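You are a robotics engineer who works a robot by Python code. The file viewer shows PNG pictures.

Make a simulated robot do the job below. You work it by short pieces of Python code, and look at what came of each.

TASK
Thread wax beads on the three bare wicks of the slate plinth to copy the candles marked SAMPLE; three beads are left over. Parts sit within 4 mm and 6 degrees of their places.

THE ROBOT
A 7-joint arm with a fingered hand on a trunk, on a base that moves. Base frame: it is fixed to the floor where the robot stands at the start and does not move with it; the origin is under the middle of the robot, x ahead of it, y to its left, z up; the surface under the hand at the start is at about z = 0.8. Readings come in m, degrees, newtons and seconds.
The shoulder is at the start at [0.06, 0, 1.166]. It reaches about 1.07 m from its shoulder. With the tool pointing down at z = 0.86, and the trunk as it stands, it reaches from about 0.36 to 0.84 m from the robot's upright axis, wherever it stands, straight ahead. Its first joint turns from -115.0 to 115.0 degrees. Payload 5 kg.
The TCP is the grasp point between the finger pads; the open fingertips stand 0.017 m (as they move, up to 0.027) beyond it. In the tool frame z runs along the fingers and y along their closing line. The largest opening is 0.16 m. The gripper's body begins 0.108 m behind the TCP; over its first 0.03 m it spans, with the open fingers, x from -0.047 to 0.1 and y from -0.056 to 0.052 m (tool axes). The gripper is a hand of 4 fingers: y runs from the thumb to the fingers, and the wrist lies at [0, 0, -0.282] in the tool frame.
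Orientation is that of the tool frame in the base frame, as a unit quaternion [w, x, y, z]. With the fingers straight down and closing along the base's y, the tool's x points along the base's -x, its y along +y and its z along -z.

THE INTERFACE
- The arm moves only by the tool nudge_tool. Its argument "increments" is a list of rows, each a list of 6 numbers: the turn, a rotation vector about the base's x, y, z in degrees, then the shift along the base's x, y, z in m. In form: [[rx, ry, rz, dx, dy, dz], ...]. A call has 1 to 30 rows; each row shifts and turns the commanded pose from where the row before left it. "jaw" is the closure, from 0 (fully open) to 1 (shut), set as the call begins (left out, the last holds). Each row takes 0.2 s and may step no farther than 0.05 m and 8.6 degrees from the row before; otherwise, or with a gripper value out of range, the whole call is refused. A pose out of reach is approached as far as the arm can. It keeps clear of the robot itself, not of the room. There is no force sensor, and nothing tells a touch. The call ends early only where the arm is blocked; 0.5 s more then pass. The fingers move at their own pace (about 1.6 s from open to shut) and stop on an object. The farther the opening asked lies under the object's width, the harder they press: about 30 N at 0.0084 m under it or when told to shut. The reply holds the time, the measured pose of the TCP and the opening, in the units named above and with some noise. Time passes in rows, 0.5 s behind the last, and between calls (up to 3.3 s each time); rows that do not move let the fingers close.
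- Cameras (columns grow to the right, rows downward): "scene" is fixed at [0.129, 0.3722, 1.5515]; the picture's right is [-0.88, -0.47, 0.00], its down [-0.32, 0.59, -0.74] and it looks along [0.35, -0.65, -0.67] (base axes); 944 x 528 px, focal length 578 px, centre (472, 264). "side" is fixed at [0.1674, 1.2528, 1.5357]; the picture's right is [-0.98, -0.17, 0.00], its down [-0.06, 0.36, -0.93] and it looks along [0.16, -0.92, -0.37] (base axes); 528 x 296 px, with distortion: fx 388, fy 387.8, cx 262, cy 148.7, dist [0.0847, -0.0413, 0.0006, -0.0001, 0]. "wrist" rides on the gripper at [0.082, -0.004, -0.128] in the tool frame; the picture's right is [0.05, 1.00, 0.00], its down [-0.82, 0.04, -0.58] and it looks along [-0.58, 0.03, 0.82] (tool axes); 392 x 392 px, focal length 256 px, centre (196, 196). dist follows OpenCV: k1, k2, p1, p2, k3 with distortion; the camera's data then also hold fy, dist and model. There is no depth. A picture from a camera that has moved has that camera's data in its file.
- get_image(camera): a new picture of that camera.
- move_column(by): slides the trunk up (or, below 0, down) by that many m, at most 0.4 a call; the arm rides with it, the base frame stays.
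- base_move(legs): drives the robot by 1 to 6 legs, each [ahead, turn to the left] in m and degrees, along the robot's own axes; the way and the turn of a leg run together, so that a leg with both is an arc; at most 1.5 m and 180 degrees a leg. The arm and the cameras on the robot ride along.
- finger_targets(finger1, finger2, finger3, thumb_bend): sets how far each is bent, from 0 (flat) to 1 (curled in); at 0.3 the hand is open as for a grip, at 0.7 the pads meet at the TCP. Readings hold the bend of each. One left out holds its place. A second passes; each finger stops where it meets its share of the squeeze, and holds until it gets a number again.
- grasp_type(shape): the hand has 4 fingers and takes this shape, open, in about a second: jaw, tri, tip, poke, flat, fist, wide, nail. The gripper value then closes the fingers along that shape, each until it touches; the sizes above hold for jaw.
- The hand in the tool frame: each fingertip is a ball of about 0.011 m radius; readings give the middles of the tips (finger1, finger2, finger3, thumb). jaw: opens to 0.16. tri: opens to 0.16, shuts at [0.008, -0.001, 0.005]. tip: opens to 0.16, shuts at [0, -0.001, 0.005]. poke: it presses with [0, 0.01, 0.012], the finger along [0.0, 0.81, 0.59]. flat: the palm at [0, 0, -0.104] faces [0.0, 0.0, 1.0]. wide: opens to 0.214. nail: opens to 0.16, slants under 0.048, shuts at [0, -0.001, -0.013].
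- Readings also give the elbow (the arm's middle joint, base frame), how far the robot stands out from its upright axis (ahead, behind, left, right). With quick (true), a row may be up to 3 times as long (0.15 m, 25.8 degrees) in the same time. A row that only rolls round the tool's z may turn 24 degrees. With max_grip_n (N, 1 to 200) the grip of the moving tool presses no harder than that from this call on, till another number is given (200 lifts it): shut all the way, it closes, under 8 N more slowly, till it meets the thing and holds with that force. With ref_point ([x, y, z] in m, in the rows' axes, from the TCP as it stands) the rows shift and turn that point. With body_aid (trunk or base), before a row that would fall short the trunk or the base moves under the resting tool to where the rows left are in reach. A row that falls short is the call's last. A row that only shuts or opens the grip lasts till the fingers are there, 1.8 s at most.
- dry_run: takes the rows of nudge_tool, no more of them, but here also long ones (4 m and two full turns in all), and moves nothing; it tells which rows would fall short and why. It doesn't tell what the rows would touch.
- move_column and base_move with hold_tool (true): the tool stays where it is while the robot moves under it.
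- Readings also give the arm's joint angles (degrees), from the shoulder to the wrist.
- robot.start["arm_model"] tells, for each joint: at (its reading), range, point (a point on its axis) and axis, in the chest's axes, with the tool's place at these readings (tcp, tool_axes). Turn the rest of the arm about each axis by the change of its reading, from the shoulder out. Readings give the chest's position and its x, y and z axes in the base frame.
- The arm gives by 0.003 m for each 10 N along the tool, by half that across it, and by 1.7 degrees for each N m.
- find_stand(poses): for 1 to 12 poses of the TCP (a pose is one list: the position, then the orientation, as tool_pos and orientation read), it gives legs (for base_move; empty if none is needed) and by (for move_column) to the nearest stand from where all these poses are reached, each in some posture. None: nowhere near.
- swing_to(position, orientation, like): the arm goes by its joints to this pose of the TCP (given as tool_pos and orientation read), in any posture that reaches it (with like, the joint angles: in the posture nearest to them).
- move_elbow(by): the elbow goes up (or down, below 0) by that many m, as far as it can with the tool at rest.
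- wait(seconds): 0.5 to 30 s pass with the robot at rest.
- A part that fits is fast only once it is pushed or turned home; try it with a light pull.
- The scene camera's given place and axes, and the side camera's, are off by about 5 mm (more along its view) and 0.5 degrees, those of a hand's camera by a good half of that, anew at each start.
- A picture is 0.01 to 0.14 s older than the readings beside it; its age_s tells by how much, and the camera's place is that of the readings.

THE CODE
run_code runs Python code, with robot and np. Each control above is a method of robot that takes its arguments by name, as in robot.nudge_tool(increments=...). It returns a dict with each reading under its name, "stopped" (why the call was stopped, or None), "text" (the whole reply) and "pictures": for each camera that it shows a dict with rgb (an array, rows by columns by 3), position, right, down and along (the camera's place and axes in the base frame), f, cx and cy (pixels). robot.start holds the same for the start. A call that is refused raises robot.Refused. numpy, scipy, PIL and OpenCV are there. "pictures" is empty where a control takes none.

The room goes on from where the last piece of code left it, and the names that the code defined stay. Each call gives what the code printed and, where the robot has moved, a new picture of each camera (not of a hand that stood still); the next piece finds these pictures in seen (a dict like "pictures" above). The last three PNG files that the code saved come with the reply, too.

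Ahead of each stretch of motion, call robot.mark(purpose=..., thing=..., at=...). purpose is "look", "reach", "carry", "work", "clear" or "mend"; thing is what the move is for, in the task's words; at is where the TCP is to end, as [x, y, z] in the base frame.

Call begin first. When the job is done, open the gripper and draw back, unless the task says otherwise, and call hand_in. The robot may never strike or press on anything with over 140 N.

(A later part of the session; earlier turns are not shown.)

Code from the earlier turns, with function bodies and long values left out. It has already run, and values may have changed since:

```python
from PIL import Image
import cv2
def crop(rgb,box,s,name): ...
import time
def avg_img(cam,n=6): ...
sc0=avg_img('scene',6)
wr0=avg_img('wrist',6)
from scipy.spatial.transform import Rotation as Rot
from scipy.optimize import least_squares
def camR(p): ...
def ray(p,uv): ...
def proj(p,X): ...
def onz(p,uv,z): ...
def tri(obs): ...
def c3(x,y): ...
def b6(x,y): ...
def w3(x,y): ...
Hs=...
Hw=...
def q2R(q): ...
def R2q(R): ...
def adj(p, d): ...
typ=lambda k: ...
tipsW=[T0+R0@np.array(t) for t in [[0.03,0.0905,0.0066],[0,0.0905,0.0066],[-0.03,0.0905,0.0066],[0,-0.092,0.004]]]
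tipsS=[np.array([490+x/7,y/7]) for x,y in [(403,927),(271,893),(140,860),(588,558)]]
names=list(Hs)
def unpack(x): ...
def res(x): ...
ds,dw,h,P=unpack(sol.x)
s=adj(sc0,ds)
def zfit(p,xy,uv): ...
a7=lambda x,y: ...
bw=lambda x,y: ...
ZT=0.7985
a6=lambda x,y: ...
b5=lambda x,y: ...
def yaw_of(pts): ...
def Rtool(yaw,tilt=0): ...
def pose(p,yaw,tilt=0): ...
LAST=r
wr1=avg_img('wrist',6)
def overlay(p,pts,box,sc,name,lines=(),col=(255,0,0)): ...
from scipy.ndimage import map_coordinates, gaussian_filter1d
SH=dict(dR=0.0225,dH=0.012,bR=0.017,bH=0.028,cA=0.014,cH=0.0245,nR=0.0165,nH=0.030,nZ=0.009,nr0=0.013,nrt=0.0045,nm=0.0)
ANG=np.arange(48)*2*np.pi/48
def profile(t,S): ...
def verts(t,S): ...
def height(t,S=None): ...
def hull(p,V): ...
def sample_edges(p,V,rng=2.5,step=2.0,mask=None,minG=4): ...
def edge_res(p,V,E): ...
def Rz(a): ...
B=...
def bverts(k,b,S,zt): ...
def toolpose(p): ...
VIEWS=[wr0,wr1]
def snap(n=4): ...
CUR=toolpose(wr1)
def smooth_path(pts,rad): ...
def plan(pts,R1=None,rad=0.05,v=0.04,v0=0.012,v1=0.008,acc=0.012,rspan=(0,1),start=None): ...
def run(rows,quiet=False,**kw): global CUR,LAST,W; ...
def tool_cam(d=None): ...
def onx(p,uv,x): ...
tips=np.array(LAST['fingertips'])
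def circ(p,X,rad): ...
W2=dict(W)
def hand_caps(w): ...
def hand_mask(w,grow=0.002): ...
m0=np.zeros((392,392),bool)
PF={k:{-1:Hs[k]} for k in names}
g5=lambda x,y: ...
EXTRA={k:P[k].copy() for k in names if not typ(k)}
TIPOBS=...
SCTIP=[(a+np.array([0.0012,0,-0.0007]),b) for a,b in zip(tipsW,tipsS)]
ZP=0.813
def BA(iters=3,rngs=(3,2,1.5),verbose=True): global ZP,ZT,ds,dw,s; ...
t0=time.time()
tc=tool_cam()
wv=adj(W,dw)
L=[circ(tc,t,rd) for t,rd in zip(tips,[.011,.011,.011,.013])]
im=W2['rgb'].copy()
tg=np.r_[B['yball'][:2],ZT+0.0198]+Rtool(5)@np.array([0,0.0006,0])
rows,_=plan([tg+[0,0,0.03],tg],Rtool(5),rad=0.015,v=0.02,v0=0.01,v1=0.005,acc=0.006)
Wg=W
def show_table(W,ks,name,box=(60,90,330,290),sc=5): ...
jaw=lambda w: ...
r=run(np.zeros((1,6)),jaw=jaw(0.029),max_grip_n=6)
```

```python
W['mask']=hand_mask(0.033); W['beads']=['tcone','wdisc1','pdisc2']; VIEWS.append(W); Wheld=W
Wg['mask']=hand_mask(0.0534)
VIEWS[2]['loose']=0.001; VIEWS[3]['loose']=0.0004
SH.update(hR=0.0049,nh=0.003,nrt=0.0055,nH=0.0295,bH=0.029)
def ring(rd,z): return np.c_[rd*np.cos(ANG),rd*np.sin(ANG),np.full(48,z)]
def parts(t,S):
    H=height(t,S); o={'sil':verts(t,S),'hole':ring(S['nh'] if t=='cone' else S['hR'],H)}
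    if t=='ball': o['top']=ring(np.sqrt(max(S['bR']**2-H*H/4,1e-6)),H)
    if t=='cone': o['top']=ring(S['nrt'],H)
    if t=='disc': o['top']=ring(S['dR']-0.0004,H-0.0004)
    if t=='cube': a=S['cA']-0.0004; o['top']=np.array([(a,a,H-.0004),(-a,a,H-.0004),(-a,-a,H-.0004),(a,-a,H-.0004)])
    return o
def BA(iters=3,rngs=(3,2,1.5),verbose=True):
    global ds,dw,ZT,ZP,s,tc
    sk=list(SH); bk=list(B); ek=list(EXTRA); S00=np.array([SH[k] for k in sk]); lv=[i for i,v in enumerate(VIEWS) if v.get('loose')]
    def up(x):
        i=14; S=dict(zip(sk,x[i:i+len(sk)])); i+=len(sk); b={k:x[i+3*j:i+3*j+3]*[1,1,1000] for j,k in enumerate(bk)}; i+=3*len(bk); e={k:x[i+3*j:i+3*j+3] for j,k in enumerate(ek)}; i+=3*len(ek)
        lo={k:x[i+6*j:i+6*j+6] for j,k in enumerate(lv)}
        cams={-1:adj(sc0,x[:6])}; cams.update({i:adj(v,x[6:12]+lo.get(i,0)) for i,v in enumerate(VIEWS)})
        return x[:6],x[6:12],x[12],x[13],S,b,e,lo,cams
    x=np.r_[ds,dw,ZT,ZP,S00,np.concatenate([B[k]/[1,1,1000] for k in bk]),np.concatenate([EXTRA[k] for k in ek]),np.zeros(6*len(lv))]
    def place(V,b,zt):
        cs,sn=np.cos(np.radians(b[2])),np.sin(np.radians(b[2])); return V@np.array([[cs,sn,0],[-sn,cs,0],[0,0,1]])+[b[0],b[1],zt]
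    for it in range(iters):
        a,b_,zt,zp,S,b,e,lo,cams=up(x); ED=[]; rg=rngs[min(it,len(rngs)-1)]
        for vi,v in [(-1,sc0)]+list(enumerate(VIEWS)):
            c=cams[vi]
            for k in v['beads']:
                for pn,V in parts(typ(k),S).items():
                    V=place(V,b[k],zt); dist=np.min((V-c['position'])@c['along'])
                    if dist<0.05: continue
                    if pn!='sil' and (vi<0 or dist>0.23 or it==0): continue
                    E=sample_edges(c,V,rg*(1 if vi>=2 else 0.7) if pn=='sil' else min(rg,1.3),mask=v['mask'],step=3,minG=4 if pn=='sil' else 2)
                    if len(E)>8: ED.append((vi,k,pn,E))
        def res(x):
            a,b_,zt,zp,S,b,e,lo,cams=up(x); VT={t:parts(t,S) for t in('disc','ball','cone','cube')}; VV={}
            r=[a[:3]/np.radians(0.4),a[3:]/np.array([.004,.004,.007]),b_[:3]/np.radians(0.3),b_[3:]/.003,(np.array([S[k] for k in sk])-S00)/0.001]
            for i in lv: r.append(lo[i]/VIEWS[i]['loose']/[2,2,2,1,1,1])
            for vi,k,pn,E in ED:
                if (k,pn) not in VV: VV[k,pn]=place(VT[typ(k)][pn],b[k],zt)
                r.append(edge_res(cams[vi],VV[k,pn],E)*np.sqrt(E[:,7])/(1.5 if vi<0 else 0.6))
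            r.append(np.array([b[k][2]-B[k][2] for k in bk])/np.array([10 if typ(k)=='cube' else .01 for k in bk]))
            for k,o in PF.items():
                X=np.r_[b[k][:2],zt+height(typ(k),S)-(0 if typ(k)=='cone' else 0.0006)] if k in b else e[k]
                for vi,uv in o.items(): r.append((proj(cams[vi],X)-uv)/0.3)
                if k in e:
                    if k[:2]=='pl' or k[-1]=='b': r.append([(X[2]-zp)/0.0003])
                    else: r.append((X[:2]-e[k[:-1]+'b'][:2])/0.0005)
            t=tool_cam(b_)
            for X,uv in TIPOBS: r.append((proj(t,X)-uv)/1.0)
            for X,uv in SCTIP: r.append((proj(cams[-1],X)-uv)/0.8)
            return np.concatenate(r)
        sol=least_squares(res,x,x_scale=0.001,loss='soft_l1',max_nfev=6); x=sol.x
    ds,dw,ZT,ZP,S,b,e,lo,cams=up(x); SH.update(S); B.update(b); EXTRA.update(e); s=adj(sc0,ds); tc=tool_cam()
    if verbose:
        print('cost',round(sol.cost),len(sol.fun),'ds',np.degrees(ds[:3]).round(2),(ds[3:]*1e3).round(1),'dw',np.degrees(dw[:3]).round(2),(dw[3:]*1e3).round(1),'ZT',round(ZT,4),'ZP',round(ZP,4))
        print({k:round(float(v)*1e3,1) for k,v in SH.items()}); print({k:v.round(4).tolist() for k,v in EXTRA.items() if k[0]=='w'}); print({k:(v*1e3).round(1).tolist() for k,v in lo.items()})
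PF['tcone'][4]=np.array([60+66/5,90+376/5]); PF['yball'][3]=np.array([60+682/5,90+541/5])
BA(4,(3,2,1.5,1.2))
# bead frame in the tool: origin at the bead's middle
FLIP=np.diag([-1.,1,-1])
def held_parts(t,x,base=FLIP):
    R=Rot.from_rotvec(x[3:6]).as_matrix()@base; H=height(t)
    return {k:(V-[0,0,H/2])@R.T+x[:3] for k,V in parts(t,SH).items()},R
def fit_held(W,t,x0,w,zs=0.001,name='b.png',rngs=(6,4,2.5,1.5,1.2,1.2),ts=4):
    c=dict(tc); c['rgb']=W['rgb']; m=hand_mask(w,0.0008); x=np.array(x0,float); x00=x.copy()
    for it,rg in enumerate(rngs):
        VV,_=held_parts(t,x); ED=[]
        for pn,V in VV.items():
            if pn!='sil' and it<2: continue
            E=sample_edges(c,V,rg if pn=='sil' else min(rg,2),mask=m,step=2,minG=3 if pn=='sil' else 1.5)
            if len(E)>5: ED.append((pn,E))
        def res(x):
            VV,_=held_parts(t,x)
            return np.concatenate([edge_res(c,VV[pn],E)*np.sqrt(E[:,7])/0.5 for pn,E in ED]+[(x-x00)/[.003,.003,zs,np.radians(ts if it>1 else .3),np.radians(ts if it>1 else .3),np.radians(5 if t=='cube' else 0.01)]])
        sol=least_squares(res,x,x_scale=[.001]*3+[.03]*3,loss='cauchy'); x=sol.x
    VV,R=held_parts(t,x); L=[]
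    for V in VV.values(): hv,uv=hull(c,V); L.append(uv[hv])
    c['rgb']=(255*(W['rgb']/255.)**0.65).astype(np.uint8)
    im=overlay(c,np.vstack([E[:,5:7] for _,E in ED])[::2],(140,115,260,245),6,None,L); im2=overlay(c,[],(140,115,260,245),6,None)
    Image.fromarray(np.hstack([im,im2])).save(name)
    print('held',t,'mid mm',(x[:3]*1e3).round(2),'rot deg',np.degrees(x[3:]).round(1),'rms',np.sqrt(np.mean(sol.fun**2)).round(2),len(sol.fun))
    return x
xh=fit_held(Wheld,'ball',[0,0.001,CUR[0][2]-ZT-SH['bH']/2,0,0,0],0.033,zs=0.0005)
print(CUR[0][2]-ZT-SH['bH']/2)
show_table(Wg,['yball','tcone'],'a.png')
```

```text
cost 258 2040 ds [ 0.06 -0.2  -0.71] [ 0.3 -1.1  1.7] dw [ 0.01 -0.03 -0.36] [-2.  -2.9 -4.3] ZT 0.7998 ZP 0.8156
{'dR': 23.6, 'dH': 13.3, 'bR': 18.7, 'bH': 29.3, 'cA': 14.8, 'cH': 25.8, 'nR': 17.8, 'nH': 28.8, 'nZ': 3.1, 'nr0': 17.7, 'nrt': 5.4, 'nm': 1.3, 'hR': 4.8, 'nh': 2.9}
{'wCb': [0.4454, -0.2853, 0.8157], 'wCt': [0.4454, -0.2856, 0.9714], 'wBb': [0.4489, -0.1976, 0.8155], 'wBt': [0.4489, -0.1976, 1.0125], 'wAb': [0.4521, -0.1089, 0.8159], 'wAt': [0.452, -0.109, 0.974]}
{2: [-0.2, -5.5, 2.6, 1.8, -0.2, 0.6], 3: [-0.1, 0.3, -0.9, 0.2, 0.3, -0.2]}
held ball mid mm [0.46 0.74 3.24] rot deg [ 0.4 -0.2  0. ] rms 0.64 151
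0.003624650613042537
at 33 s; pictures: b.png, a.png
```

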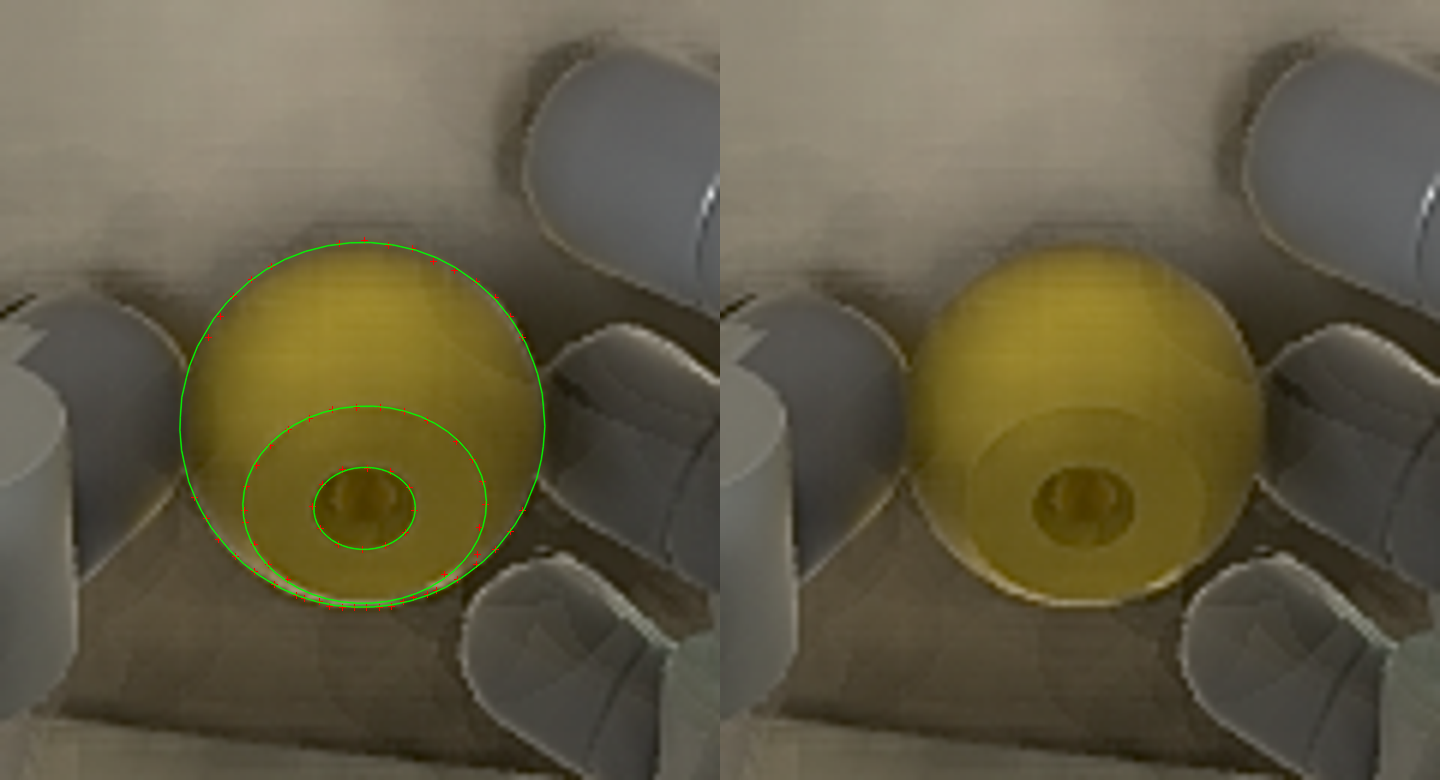

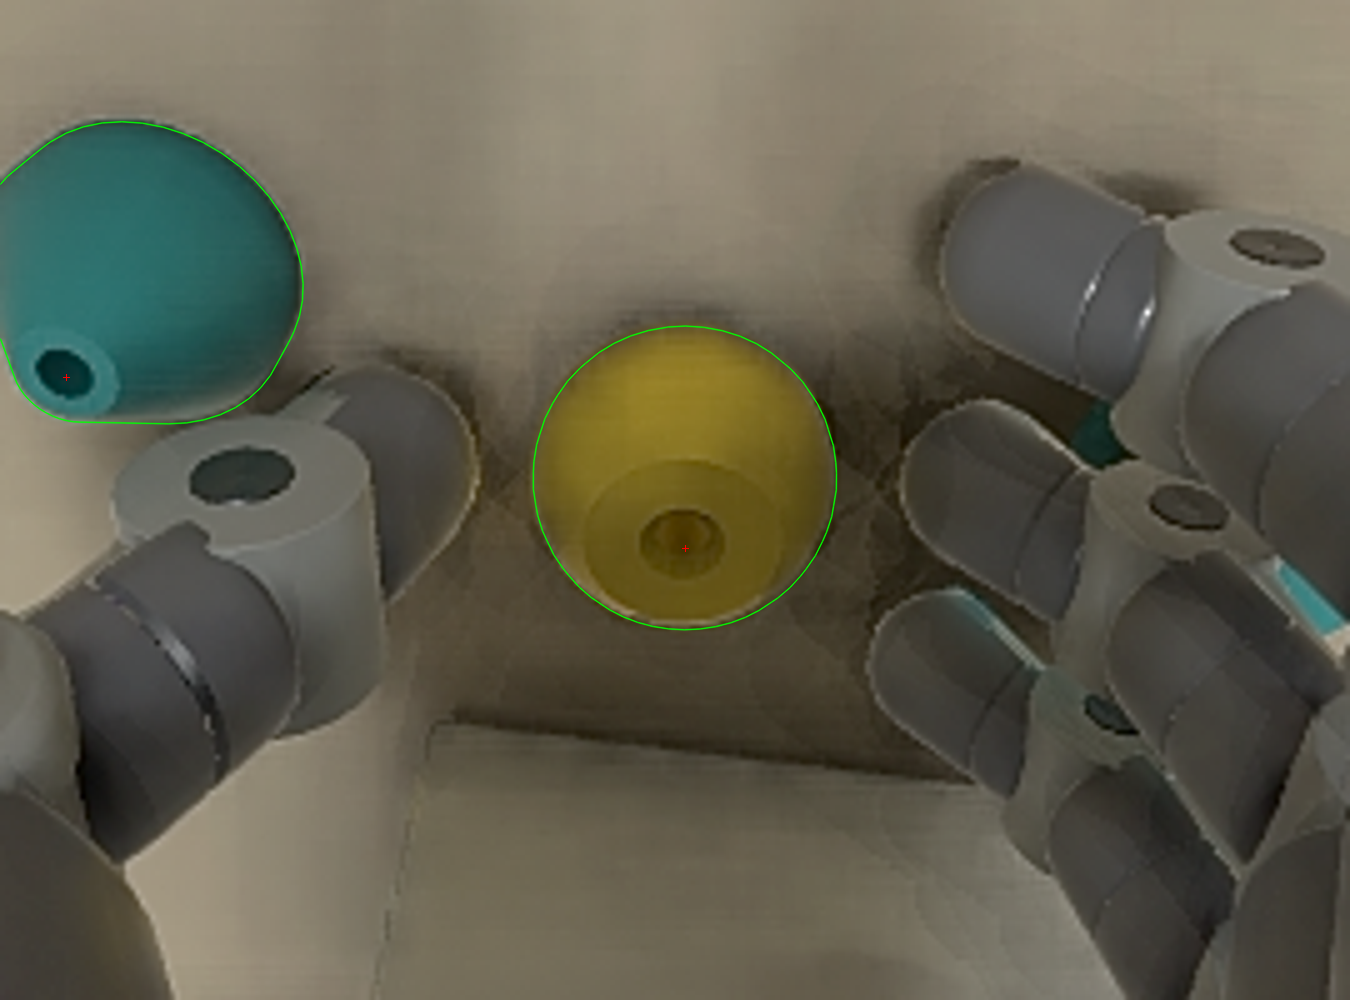

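```python
CMD=(np.array([0.5248,-0.4635,0.818]),Rot.from_rotvec(np.radians([-0.09,0.014,-0.18])).as_matrix()@Rtool(5))
ROW=-2.3
STACK={'A':[],'B':[],'C':[]}; ONTABLE=set(B)-{'yball'}
def wtip(c): return EXTRA['w%st'%c]
def stack_top(c): return ZP+sum(height(typ(k)) for k in STACK[c])
RAD={'disc':0.0236,'ball':0.0187,'cone':0.018,'cube':0.0205}
def sd_cyl(X,c,rd,z0,z1):
    d=np.c_[np.linalg.norm(X[:,:2]-c[:2],axis=1)-rd,np.abs(X[:,2]-(z0+z1)/2)-(z1-z0)/2]; return np.minimum(d.max(1),0)+np.linalg.norm(np.maximum(d,0),axis=1)
def sd_box(X,c,hf,yaw):
    d=np.abs((X-c)@Rz(yaw))-hf; return np.minimum(d.max(1),0)+np.linalg.norm(np.maximum(d,0),axis=1)
def sd_bead(X,k,xy,z,yaw):
    t=typ(k); H=height(t)
    if t=='cube': return sd_box(X,np.r_[xy[:2],z+H/2],[.0148,.0148,H/2],yaw)
    if t=='ball': return np.linalg.norm(X-np.r_[xy[:2],z+H/2],axis=1)-RAD[t]
    if t=='cone': return np.minimum(sd_cyl(X,xy,.018,z,z+.012),sd_cyl(X,xy,.012,z,z+H))
    return sd_cyl(X,xy,RAD[t],z,z+H)
WALLX=0.714
def env(X,skip=()):
    D={'box':sd_box(X,np.array([0.642,-0.3615,0.872]),[0.05,0.139,0.073],-1.9),'plinth':sd_box(X,np.r_[wtip('B')[:2],0.808],[0.042,0.135,0.008],ROW),
       'wall':WALLX+(X[:,1]-0.03)*0.033-X[:,0],'endwall':X[:,1]+0.835}
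    for y,x,zt in[(-0.446,0.632,1.105),(-0.359,0.635,1.145),(-0.271,0.638,1.105)]: D['sample%.2f'%y]=sd_cyl(X,np.array([x,y]),0.024,0.94,zt)
    for c in 'ABC':
        D['wick'+c]=sd_cyl(X,wtip(c),0.002,ZP,wtip(c)[2]); z=ZP
        for k in STACK[c]: D[c+':'+k]=sd_bead(X,k,wtip(c),z,ROW); z+=height(typ(k))
    for k in ONTABLE: D[k]=sd_bead(X,k,B[k],ZT,B[k][2])
    return {k:v for k,v in D.items() if k not in skip}
def hand_pts(w,held=None):
    Q=[]
    for a,b,rd in hand_caps(w):
        for f in np.linspace(0,1,6): Q.append([*(np.array(a)*(1-f)+np.array(b)*f),rd])
    for x in np.linspace(-.032,.032,5):
        for y in np.linspace(-.04,.04,5):
            for z in(-.12,-.14,-.16): Q.append([x*1.04,y,z,.016])
    for z in(-.19,-.22,-.25,-.28,-.32): Q.append([0,0,z,.046])
    for x in(.06,.075,.09): Q+=[[x,-.004,-.135,.02],[x,-.004,-.155,.018]]
    if held: Q+=[[0,0,0.005,0.0187]] if typ(held)!='disc' else [[.016*np.cos(a),.016*np.sin(a),0.01,0.009] for a in ANG[::6]]
    return np.array(Q)
def check(poses,w,held=None,skip=(),start=None,n=4):
    Q=hand_pts(w,held); best={}; pp=[start or CMD]+list(poses)
    for i in range(1,len(pp)):
        for f in(0.25,0.5,0.75,1):
            p=pp[i-1][0]*(1-f)+pp[i][0]*f; R=pp[i][1] if f>=.5 else pp[i-1][1]
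            for k,d in env(Q[:,:3]@R.T+p,skip).items():
                m=(d-Q[:,3]).min()
                if m<best.get(k,(9,))[0]: best[k]=(m,i)
    o=sorted(best.items(),key=lambda kv:kv[1][0]); print('clear mm:',[(k,round(float(v[0])*1e3),v[1]) for k,v in o[:n]],'of',len(poses),'rows'); return o[0][1][0]
_run0=run
def run(rows,settle=1,**kw):
    global CMD
    rows=np.vstack([rows,np.zeros((settle,6))]) if settle else np.asarray(rows,float)
    p,R=CMD
    for x in rows: p=p+x[3:]; R=Rot.from_rotvec(np.radians(x[:3])).as_matrix()@R
    r=_run0(rows,**kw); CMD=(p,R)
    print(' vs cmd mm',((CUR[0]-p)*1e3).round(1),'deg',np.degrees(Rot.from_matrix(CUR[1]@R.T).as_rotvec()).round(2)); return r
R1=Rtool(ROW); hov=wtip('C')+[0,0,0.040+SH['bH']/2]-R1@xh[:3]
p0=CMD[0]
rows,poses=plan([p0+[0,0,0.07],[p0[0]-0.03,p0[1]+0.06,hov[2]+0.005],hov],R1,rad=0.07,v0=0.006,v1=0.005,acc=0.009,start=CMD,rspan=(0.2,1))
print(hov); m=check(poses,0.033,'yball')
if m>0.002:
    robot.mark(purpose='carry',thing='yellow ball bead to the right wick',at=[float(hov[0]),float(hov[1]),0.875])
    r=run(rows); xh=fit_held(W,'ball',xh,0.033)
```

```text
[ 0.44585802 -0.28634299  1.02927084]
clear mm: [('box', 10, 1), ('tdisc', 11, 1), ('tcone', 11, 1), ('wickC', 34, 13)] of 13 rows
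t 35.6 tcp [ 0.4456 -0.2872  1.0318] err mm [-0.8 -0.1  2.4] eul [-0.06  0.16 -2.25] w 0.0305 q [46.4, 12.0, 57.3, 124.5, -28.8, 58.3, -104.3] 
 tips [[0.0296, 0.0216, 0.0051], [0.0001, 0.0294, 0.0071], [-0.0303, 0.0223, 0.0065], [0.0002, -0.0277, 0.0034]]
 vs cmd mm [-0.2 -0.9  2.5] deg [-0.05  0.17  0.05]
held ball mid mm [-0.14  0.73  4.25] rot deg [1.  0.2 0. ] rms 0.58 148
at 36 s; pictures: scene, wrist, side, b.png
```

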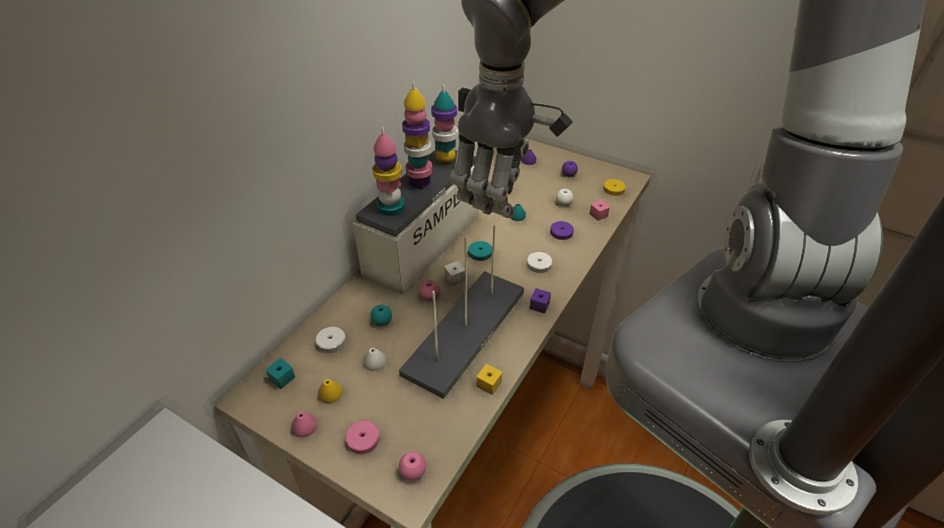

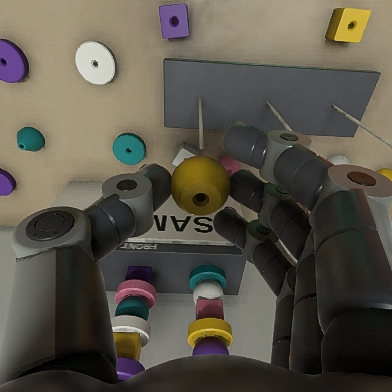

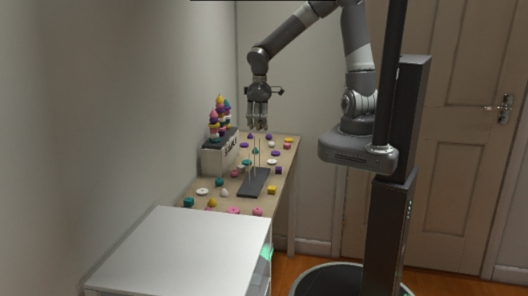

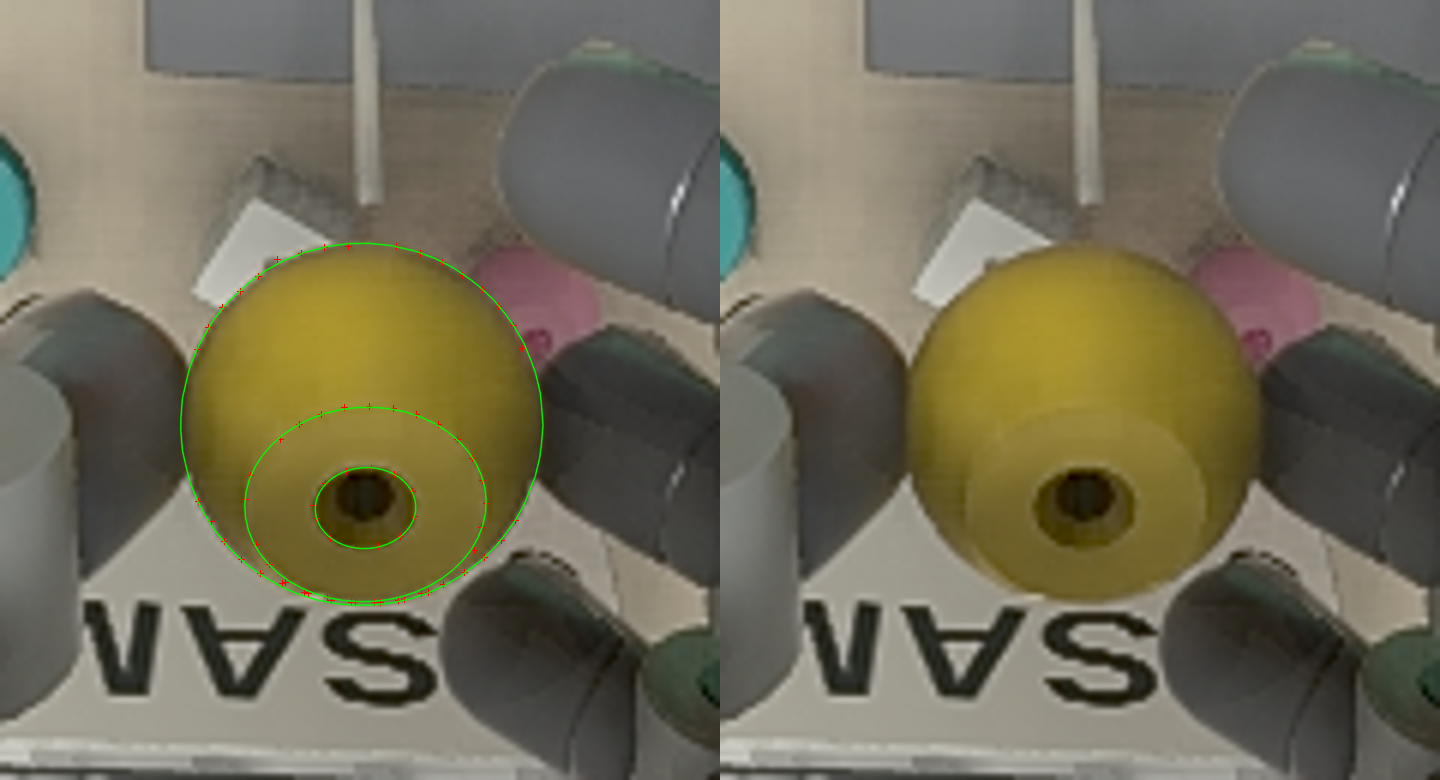

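```python
Wp=W; W=snap(8); print(toolpose(Wp)[0],toolpose(W)[0],W['age_s'], np.abs(W['rgb'].astype(int)-Wp['rgb']).mean())
CUR=toolpose(W); wv=adj(W,dw)
pts=[proj(wv,EXTRA[k]) for k in EXTRA]
print({k:proj(wv,EXTRA[k]).round(1) for k in EXTRA})
overlay(W,pts,(155,50,392,170),7,'a.png')
crop(W['rgb'],(185,135,215,165),25,'b.png')
scn=avg_img('scene',6)
overlay(scn,[proj(s,EXTRA[k]) for k in EXTRA],(425,195,515,305),10,'c.png',[circ(s,CUR[0]+CUR[1]@t,rd) for t,rd in zip(np.array(LAST['fingertips']),[.011,.011,.011,.013])])
```

```text
[ 0.4456207  -0.28723217  1.03176084] [ 0.4456207  -0.28723217  1.03176084] 0.099 1.8640909169790365
{'wCb': array([199.7,  97.1]), 'wCt': array([200.8, 147.5]), 'wBb': array([266.7, 101. ]), 'wBt': array([330.7, 179.8]), 'wAb': array([333.5, 104.8]), 'wAt': array([418.1, 160.1]), 'pl1': array([165.2, 125.8]), 'pl2': array([162.8,  58. ]), 'pl3': array([382.4,  71.7]), 'pl4': array([355.3, 135.8])}
at 36 s; pictures: a.png, b.png, c.png
```

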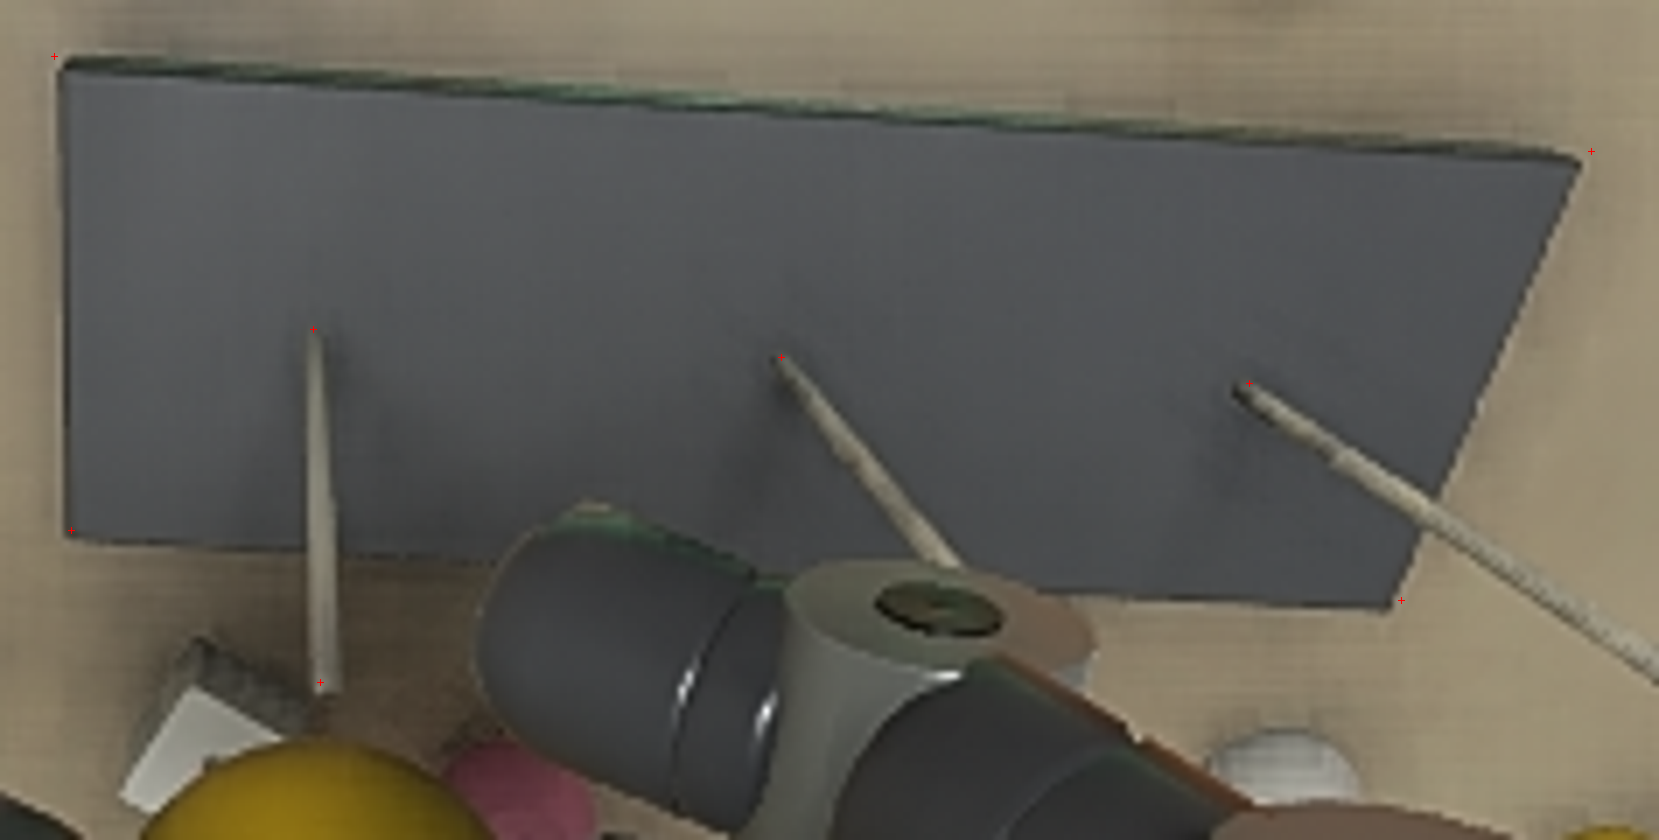

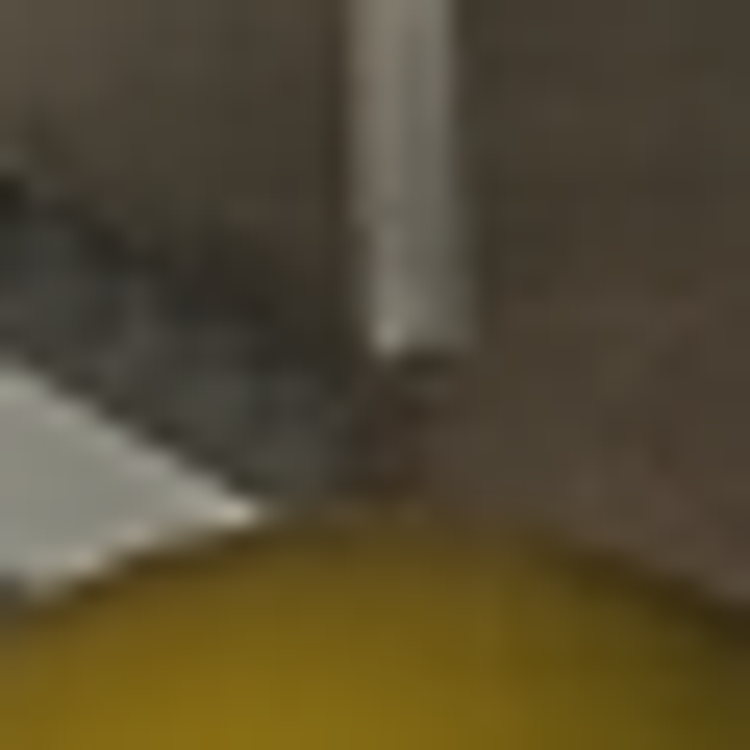

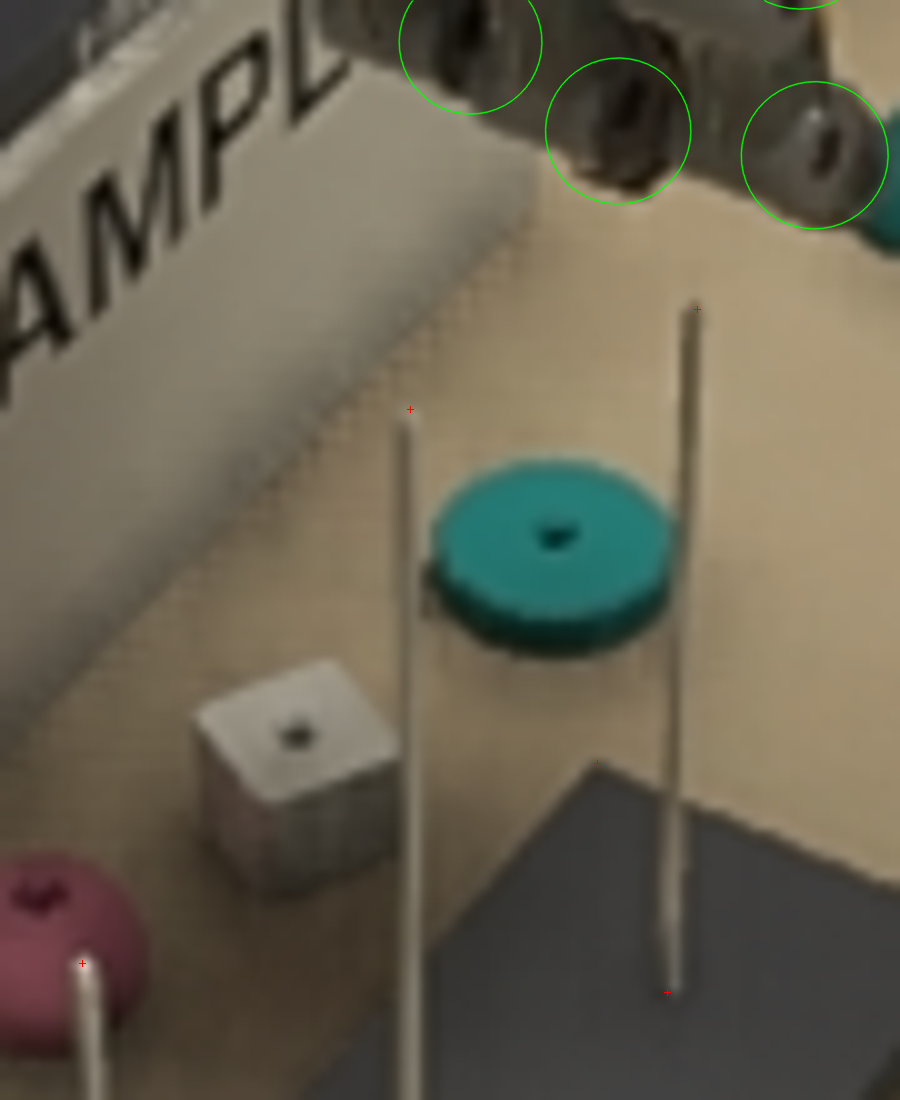

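```python
r=robot.wait(seconds=0.5); LAST=r; Wp=W; W=snap(8); CUR=toolpose(W)
print(toolpose(Wp)[0],CUR[0],r['tool_pos'],r['time'],r['fingertips'],r['trunk travel left (down, up)'],r['chest position'])
print(np.degrees(Rot.from_matrix(CUR[1]@toolpose(Wp)[1].T).as_rotvec()))
print(cv2.phaseCorrelate(Wp['rgb'][:110].mean(2),W['rgb'][:110].mean(2)))
im=np.clip((W['rgb'].astype(float)-30)*3,0,255).astype(np.uint8); crop(im,(185,130,215,165),25,'b.png')
crop(W['rgb'],(155,50,392,170),7,'a.png')
```

```text
[ 0.4456207  -0.28723217  1.03176084] [ 0.44568801 -0.2872322   1.03174058] [0.4437, -0.2868, 1.0328] 36.1 [[0.0296, 0.0216, 0.0051], [0.0001, 0.0294, 0.0071], [-0.0303, 0.0223, 0.0065], [0.0002, -0.0277, 0.0034]] [-0.775, 0.215] [-0.0055, -0.1731, 1.1651]
[0.03516608 0.01451862 0.01489985]
((-0.39449170965266944, -0.09840815218354493), 0.9895122968352512)
at 36 s; pictures: scene, wrist, side, b.png, a.png
```

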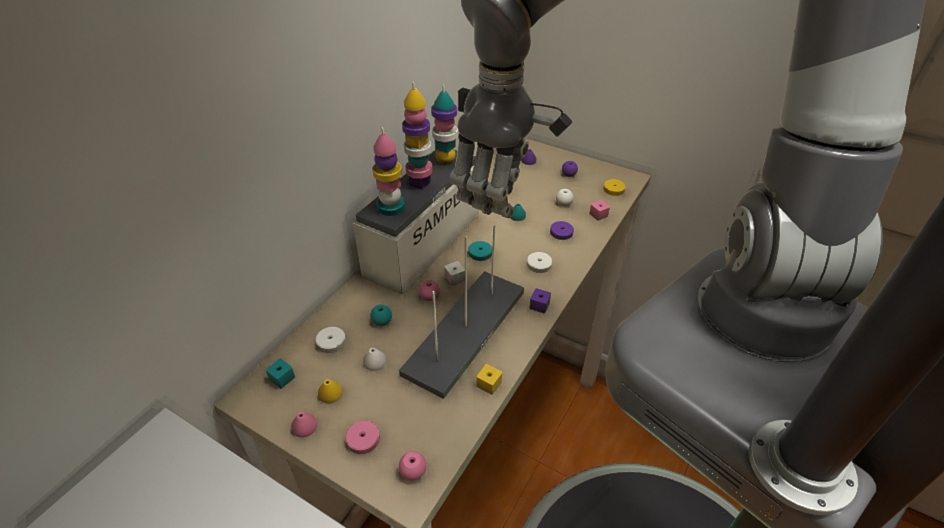

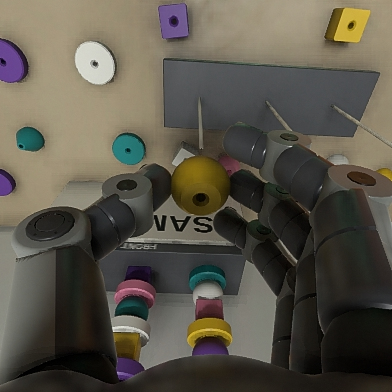

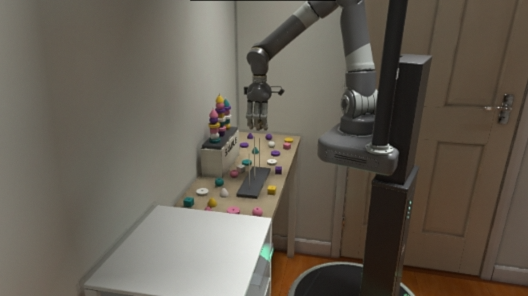

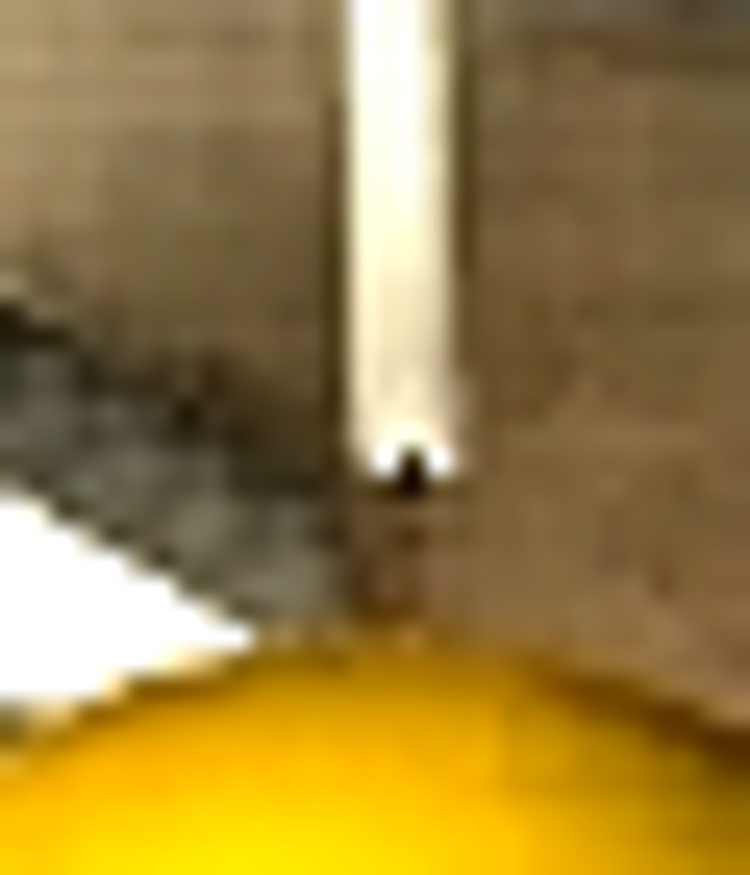

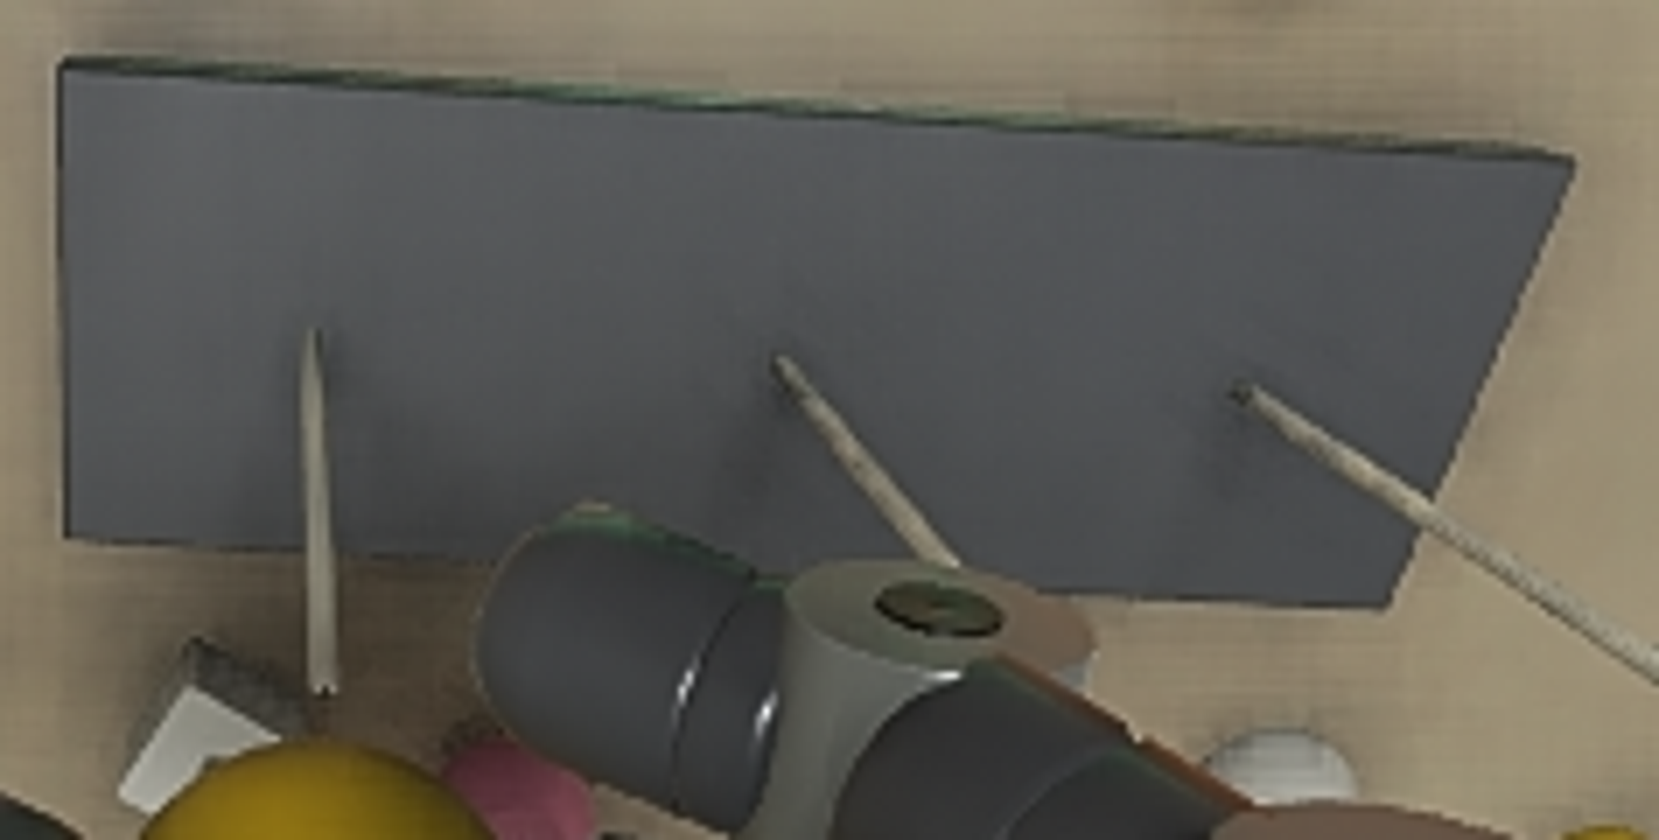

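```python
a7w=lambda x,y: np.array([155+x/7,50+y/7])
def held_mask(t,x,grow=2):
    VV,_=held_parts(t,x); hv,uv=hull(tc,VV['sil']); m=np.zeros((392,392),np.uint8); cv2.fillConvexPoly(m,uv[hv].astype(np.int32),1)
    return cv2.dilate(m,np.ones((2*grow+1,2*grow+1),np.uint8))>0
W['mask']=hand_mask(0.033)|held_mask('ball',xh); W['beads']=['pcube','ycube','wdisc1','pdisc1','tdisc','tcone','pdisc2']; W['wicks']='ABC'; VIEWS.append(W); vi=len(VIEWS)-1
sc0['wicks']='ABC'; wr0['wicks']='BC'; wr1['wicks']='BC'
PF['wCt'][vi]=np.array([201.4,148.4]); PF['wCb'][vi]=a7w(312,335); PF['wBb'][vi]=a7w(780,363); PF['wAb'][vi]=a7w(1244,392)
PF['pl1'][vi]=a7w(68,539); PF['pl2'][vi]=a7w(62,71); PF['pl3'][vi]=a7w(1577,162); PF['pl4'][vi]=a7w(1389,608)
def wick_meas(c,b,t,mask=None,f0=0.08,f1=0.96,rng=2.0):
    # centre line of the wick from its two edges
    ub,ut=proj(c,b),proj(c,t); L=np.linalg.norm(ut-ub); d=(ut-ub)/L; n=np.array([-d[1],d[0]]); img=c['rgb'].astype(np.float32); out=[]
    ts=np.arange(-8,8.01,0.25)
    for f in np.linspace(f0,f1,max(4,int(L*(f1-f0)/3))):
        X=b+(t-b)*f; u=proj(c,X)
        if not(8<u[0]<img.shape[1]-8 and 8<u[1]<img.shape[0]-8): continue
        if mask is not None and mask[int(u[1])-3:int(u[1])+4,int(u[0])-3:int(u[0])+4].any(): continue
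        hw=max(np.abs((circ(c,X,0.00175)-u)@n).max(),1.15); pr=0
        for o in(-1,0,1):
            q=u+ts[:,None]*n+d*o; pr=pr+np.stack([map_coordinates(img[...,k],[q[:,1]-.5,q[:,0]-.5],order=1) for k in range(3)],-1)/3
        g=np.linalg.norm(gaussian_filter1d(pr,1.6,axis=0,order=1),axis=1)*4; os_=np.arange(-rng,rng+.01,.1)
        sc=np.sqrt(np.interp(os_-hw,ts,g)*np.interp(os_+hw,ts,g)); j=sc.argmax()
        if 0<j<len(os_)-1 and sc[j]>5: out.append((f,*n,*(u+n*os_[j]),min(1,sc[j]/20)))
    return np.array(out).reshape(-1,6)
def wick_res(c,b,t,E): return np.sum((proj(c,b+(t-b)*E[:,:1])-E[:,3:5])*E[:,1:3],1)
def BA(iters=3,rngs=(3,2,1.5),verbose=True):
    global ds,dw,ZT,ZP,s,tc
    sk=list(SH); bk=list(B); ek=list(EXTRA); S00=np.array([SH[k] for k in sk]); lv=[i for i,v in enumerate(VIEWS) if v.get('loose')]
    def up(x):
        i=14; S=dict(zip(sk,x[i:i+len(sk)])); i+=len(sk); b={k:x[i+3*j:i+3*j+3]*[1,1,1000] for j,k in enumerate(bk)}; i+=3*len(bk); e={k:x[i+3*j:i+3*j+3] for j,k in enumerate(ek)}; i+=3*len(ek)
        lo={k:x[i+6*j:i+6*j+6] for j,k in enumerate(lv)}
        cams={-1:adj(sc0,x[:6])}; cams.update({i:adj(v,x[6:12]+lo.get(i,0)) for i,v in enumerate(VIEWS)})
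        return x[:6],x[6:12],x[12],x[13],S,b,e,lo,cams
    x=np.r_[ds,dw,ZT,ZP,S00,np.concatenate([B[k]/[1,1,1000] for k in bk]),np.concatenate([EXTRA[k] for k in ek]),np.zeros(6*len(lv))]
    def place(V,b,zt):
        cs,sn=np.cos(np.radians(b[2])),np.sin(np.radians(b[2])); return V@np.array([[cs,sn,0],[-sn,cs,0],[0,0,1]])+[b[0],b[1],zt]
    for it in range(iters):
        a,b_,zt,zp,S,b,e,lo,cams=up(x); ED=[]; WK=[]; rg=rngs[min(it,len(rngs)-1)]
        for vi,v in [(-1,sc0)]+list(enumerate(VIEWS)):
            c=cams[vi]
            for k in v.get('wicks',''): WK.append((vi,k,wick_meas(c,e['w%sb'%k],e['w%st'%k],v['mask'],f0=v.get('f0',{}).get(k,0.08))))
            for k in v['beads']:
                for pn,V in parts(typ(k),S).items():
                    V=place(V,b[k],zt); dist=np.min((V-c['position'])@c['along'])
                    if dist<0.05: continue
                    if pn!='sil' and (vi<0 or dist>0.23 or it==0): continue
                    E=sample_edges(c,V,rg*(1 if vi>=2 else 0.7) if pn=='sil' else min(rg,1.3),mask=v['mask'],step=3,minG=4 if pn=='sil' else 2)
                    if len(E)>8: ED.append((vi,k,pn,E))
        def res(x):
            a,b_,zt,zp,S,b,e,lo,cams=up(x); VT={t:parts(t,S) for t in('disc','ball','cone','cube')}; VV={}
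            r=[a[:3]/np.radians(0.4),a[3:]/np.array([.004,.004,.007]),b_[:3]/np.radians(0.3),b_[3:]/.003,(np.array([S[k] for k in sk])-S00)/0.001]
            for i in lv: r.append(lo[i]/VIEWS[i]['loose']/[2,2,2,1,1,1])
            for vi,k,pn,E in ED:
                if (k,pn) not in VV: VV[k,pn]=place(VT[typ(k)][pn],b[k],zt)
                r.append(edge_res(cams[vi],VV[k,pn],E)*np.sqrt(E[:,7])/(1.5 if vi<0 else 0.6))
            for vi,k,E in WK: r.append(wick_res(cams[vi],e['w%sb'%k],e['w%st'%k],E)*np.sqrt(E[:,5])/0.5)
            r.append(np.array([b[k][2]-B[k][2] for k in bk])/np.array([10 if typ(k)=='cube' else .01 for k in bk]))
            for k,o in PF.items():
                X=np.r_[b[k][:2],zt+height(typ(k),S)-(0 if typ(k)=='cone' else 0.0006)] if k in b else e[k]
                for vi,uv in o.items(): r.append((proj(cams[vi],X)-uv)/(0.3 if k in b else 0.5))
                if k in e:
                    if k[:2]=='pl' or k[-1]=='b': r.append([(X[2]-zp)/0.0002])
                    else: r.append((X[:2]-e[k[:-1]+'b'][:2])/0.0003)
            r.append([(e['wAt'][2]-e['wCt'][2])/0.0003]); r.append((e['wAb']+e['wCb']-2*e['wBb'])[:2]/0.0004)
            t=tool_cam(b_)
            for X,uv in TIPOBS: r.append((proj(t,X)-uv)/1.0)
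            for X,uv in SCTIP: r.append((proj(cams[-1],X)-uv)/0.8)
            return np.concatenate(r)
        sol=least_squares(res,x,x_scale=0.001,loss='soft_l1',max_nfev=6); x=sol.x
    ds,dw,ZT,ZP,S,b,e,lo,cams=up(x); SH.update(S); B.update(b); EXTRA.update(e); s=adj(sc0,ds); tc=tool_cam()
    if verbose:
        print('cost',round(sol.cost),len(sol.fun),'ds',np.degrees(ds[:3]).round(2),(ds[3:]*1e3).round(1),'dw',np.degrees(dw[:3]).round(2),(dw[3:]*1e3).round(1),'ZT',round(ZT,4),'ZP',round(ZP,4))
        print({k:round(float(v)*1e3,1) for k,v in SH.items()}); print({k:v.round(4).tolist() for k,v in EXTRA.items()}); print({k:(v*1e3).round(1).tolist() for k,v in lo.items()})
        print('wick res',[(vi,k,len(E),round(float(np.median(wick_res(cams[vi],e['w%sb'%k],e['w%st'%k],E))),2)) for vi,k,E in WK if len(E)])
        print('pts',{(k,vi):(proj(cams[vi],e[k])-uv).round(1).tolist() for k in e if k[0]=='w' for vi,uv in PF[k].items()})
        print('bead med',[(vi,k,round(float(np.median(np.abs(edge_res(cams[vi],place(parts(typ(k),S)[pn],b[k],ZT),E)))),2)) for vi,k,pn,E in ED if vi==len(VIEWS)-1 and pn=='sil'])
BA(4,(3,2,1.5,1.2))
xh=fit_held(W,'ball',xh,0.033)
def aim(W,t,xh,c):
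    p,R=toolpose(W); VV,Rb=held_parts(t,xh); ax=R@Rb[:,2]; mid=p+R@xh[:3]; bot=mid-ax*height(t)/2
    print('bottom hole minus wick tip mm',((bot-wtip(c))*1e3).round(2),'bead axis lean deg',np.degrees(ax[:2]).round(1)); return bot,ax
bot,ax=aim(W,'ball',xh,'C')
```

```text
cost 312 2458 ds [ 0.02  0.04 -0.55] [-4.  -2.6  4.1] dw [-0.01 -0.08 -0.12] [-2.  -3.1 -5.1] ZT 0.8011 ZP 0.8167
{'dR': 23.8, 'dH': 12.3, 'bR': 18.6, 'bH': 29.2, 'cA': 14.7, 'cH': 25.8, 'nR': 17.7, 'nH': 28.5, 'nZ': 2.8, 'nr0': 17.7, 'nrt': 5.4, 'nm': 1.3, 'hR': 4.8, 'nh': 2.9}
{'wCb': [0.4456, -0.2852, 0.8167], 'wCt': [0.4457, -0.2852, 0.9722], 'wBb': [0.4493, -0.1977, 0.8167], 'wBt': [0.4492, -0.1977, 1.0133], 'wAb': [0.453, -0.1106, 0.8167], 'wAt': [0.4531, -0.111, 0.9722], 'pl1': [0.4848, -0.3323, 0.8167], 'pl2': [0.4025, -0.329, 0.8166], 'pl3': [0.4134, -0.063, 0.8166], 'pl4': [0.4958, -0.0659, 0.8167]}
{2: [-0.2, -5.6, 3.3, 1.8, -0.3, 0.7], 3: [-0.1, 0.2, -0.7, 0.3, 0.4, -0.3]}
wick res [(-1, 'A', 20, -0.1), (-1, 'B', 25, 0.1), (-1, 'C', 20, 0.02), (0, 'B', 10, 0.15), (0, 'C', 14, 0.06), (1, 'B', 10, 0.05), (1, 'C', 15, 0.0), (5, 'A', 21, 0.0), (5, 'B', 11, -0.09), (5, 'C', 14, 0.01)]
pts {('wCb', -1): [-0.3, -0.0], ('wCb', 0): [-0.4, -0.1], ('wCb', 5): [-0.1, -0.1], ('wCt', -1): [0.2, 0.3], ('wCt', 0): [0.2, 0.2], ('wCt', 1): [0.2, 0.3], ('wCt', 5): [-0.3, 0.1], ('wBb', -1): [-0.0, -0.3], ('wBb', 0): [-0.1, -0.1], ('wBb', 5): [-0.2, -0.3], ('wBt', -1): [0.2, 0.0], ('wAb', -1): [0.1, -0.2], ('wAb', 0): [-1.7, -1.2], ('wAb', 5): [-0.9, -0.6], ('wAt', -1): [0.6, 0.6]}
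bead med [(5, 'pcube', 0.18), (5, 'ycube', 0.11), (5, 'wdisc1', 0.18), (5, 'pdisc1', 0.13), (5, 'tdisc', 0.15), (5, 'tcone', 0.09), (5, 'pdisc2', 0.29)]
held ball mid mm [0.79 0.61 3.16] rot deg [0.8 0.3 0. ] rms 0.58 149
bottom hole minus wick tip mm [-0.9  -1.59 41.84] bead axis lean deg [0.6 0.8]
at 36 s; pictures: b.png
```

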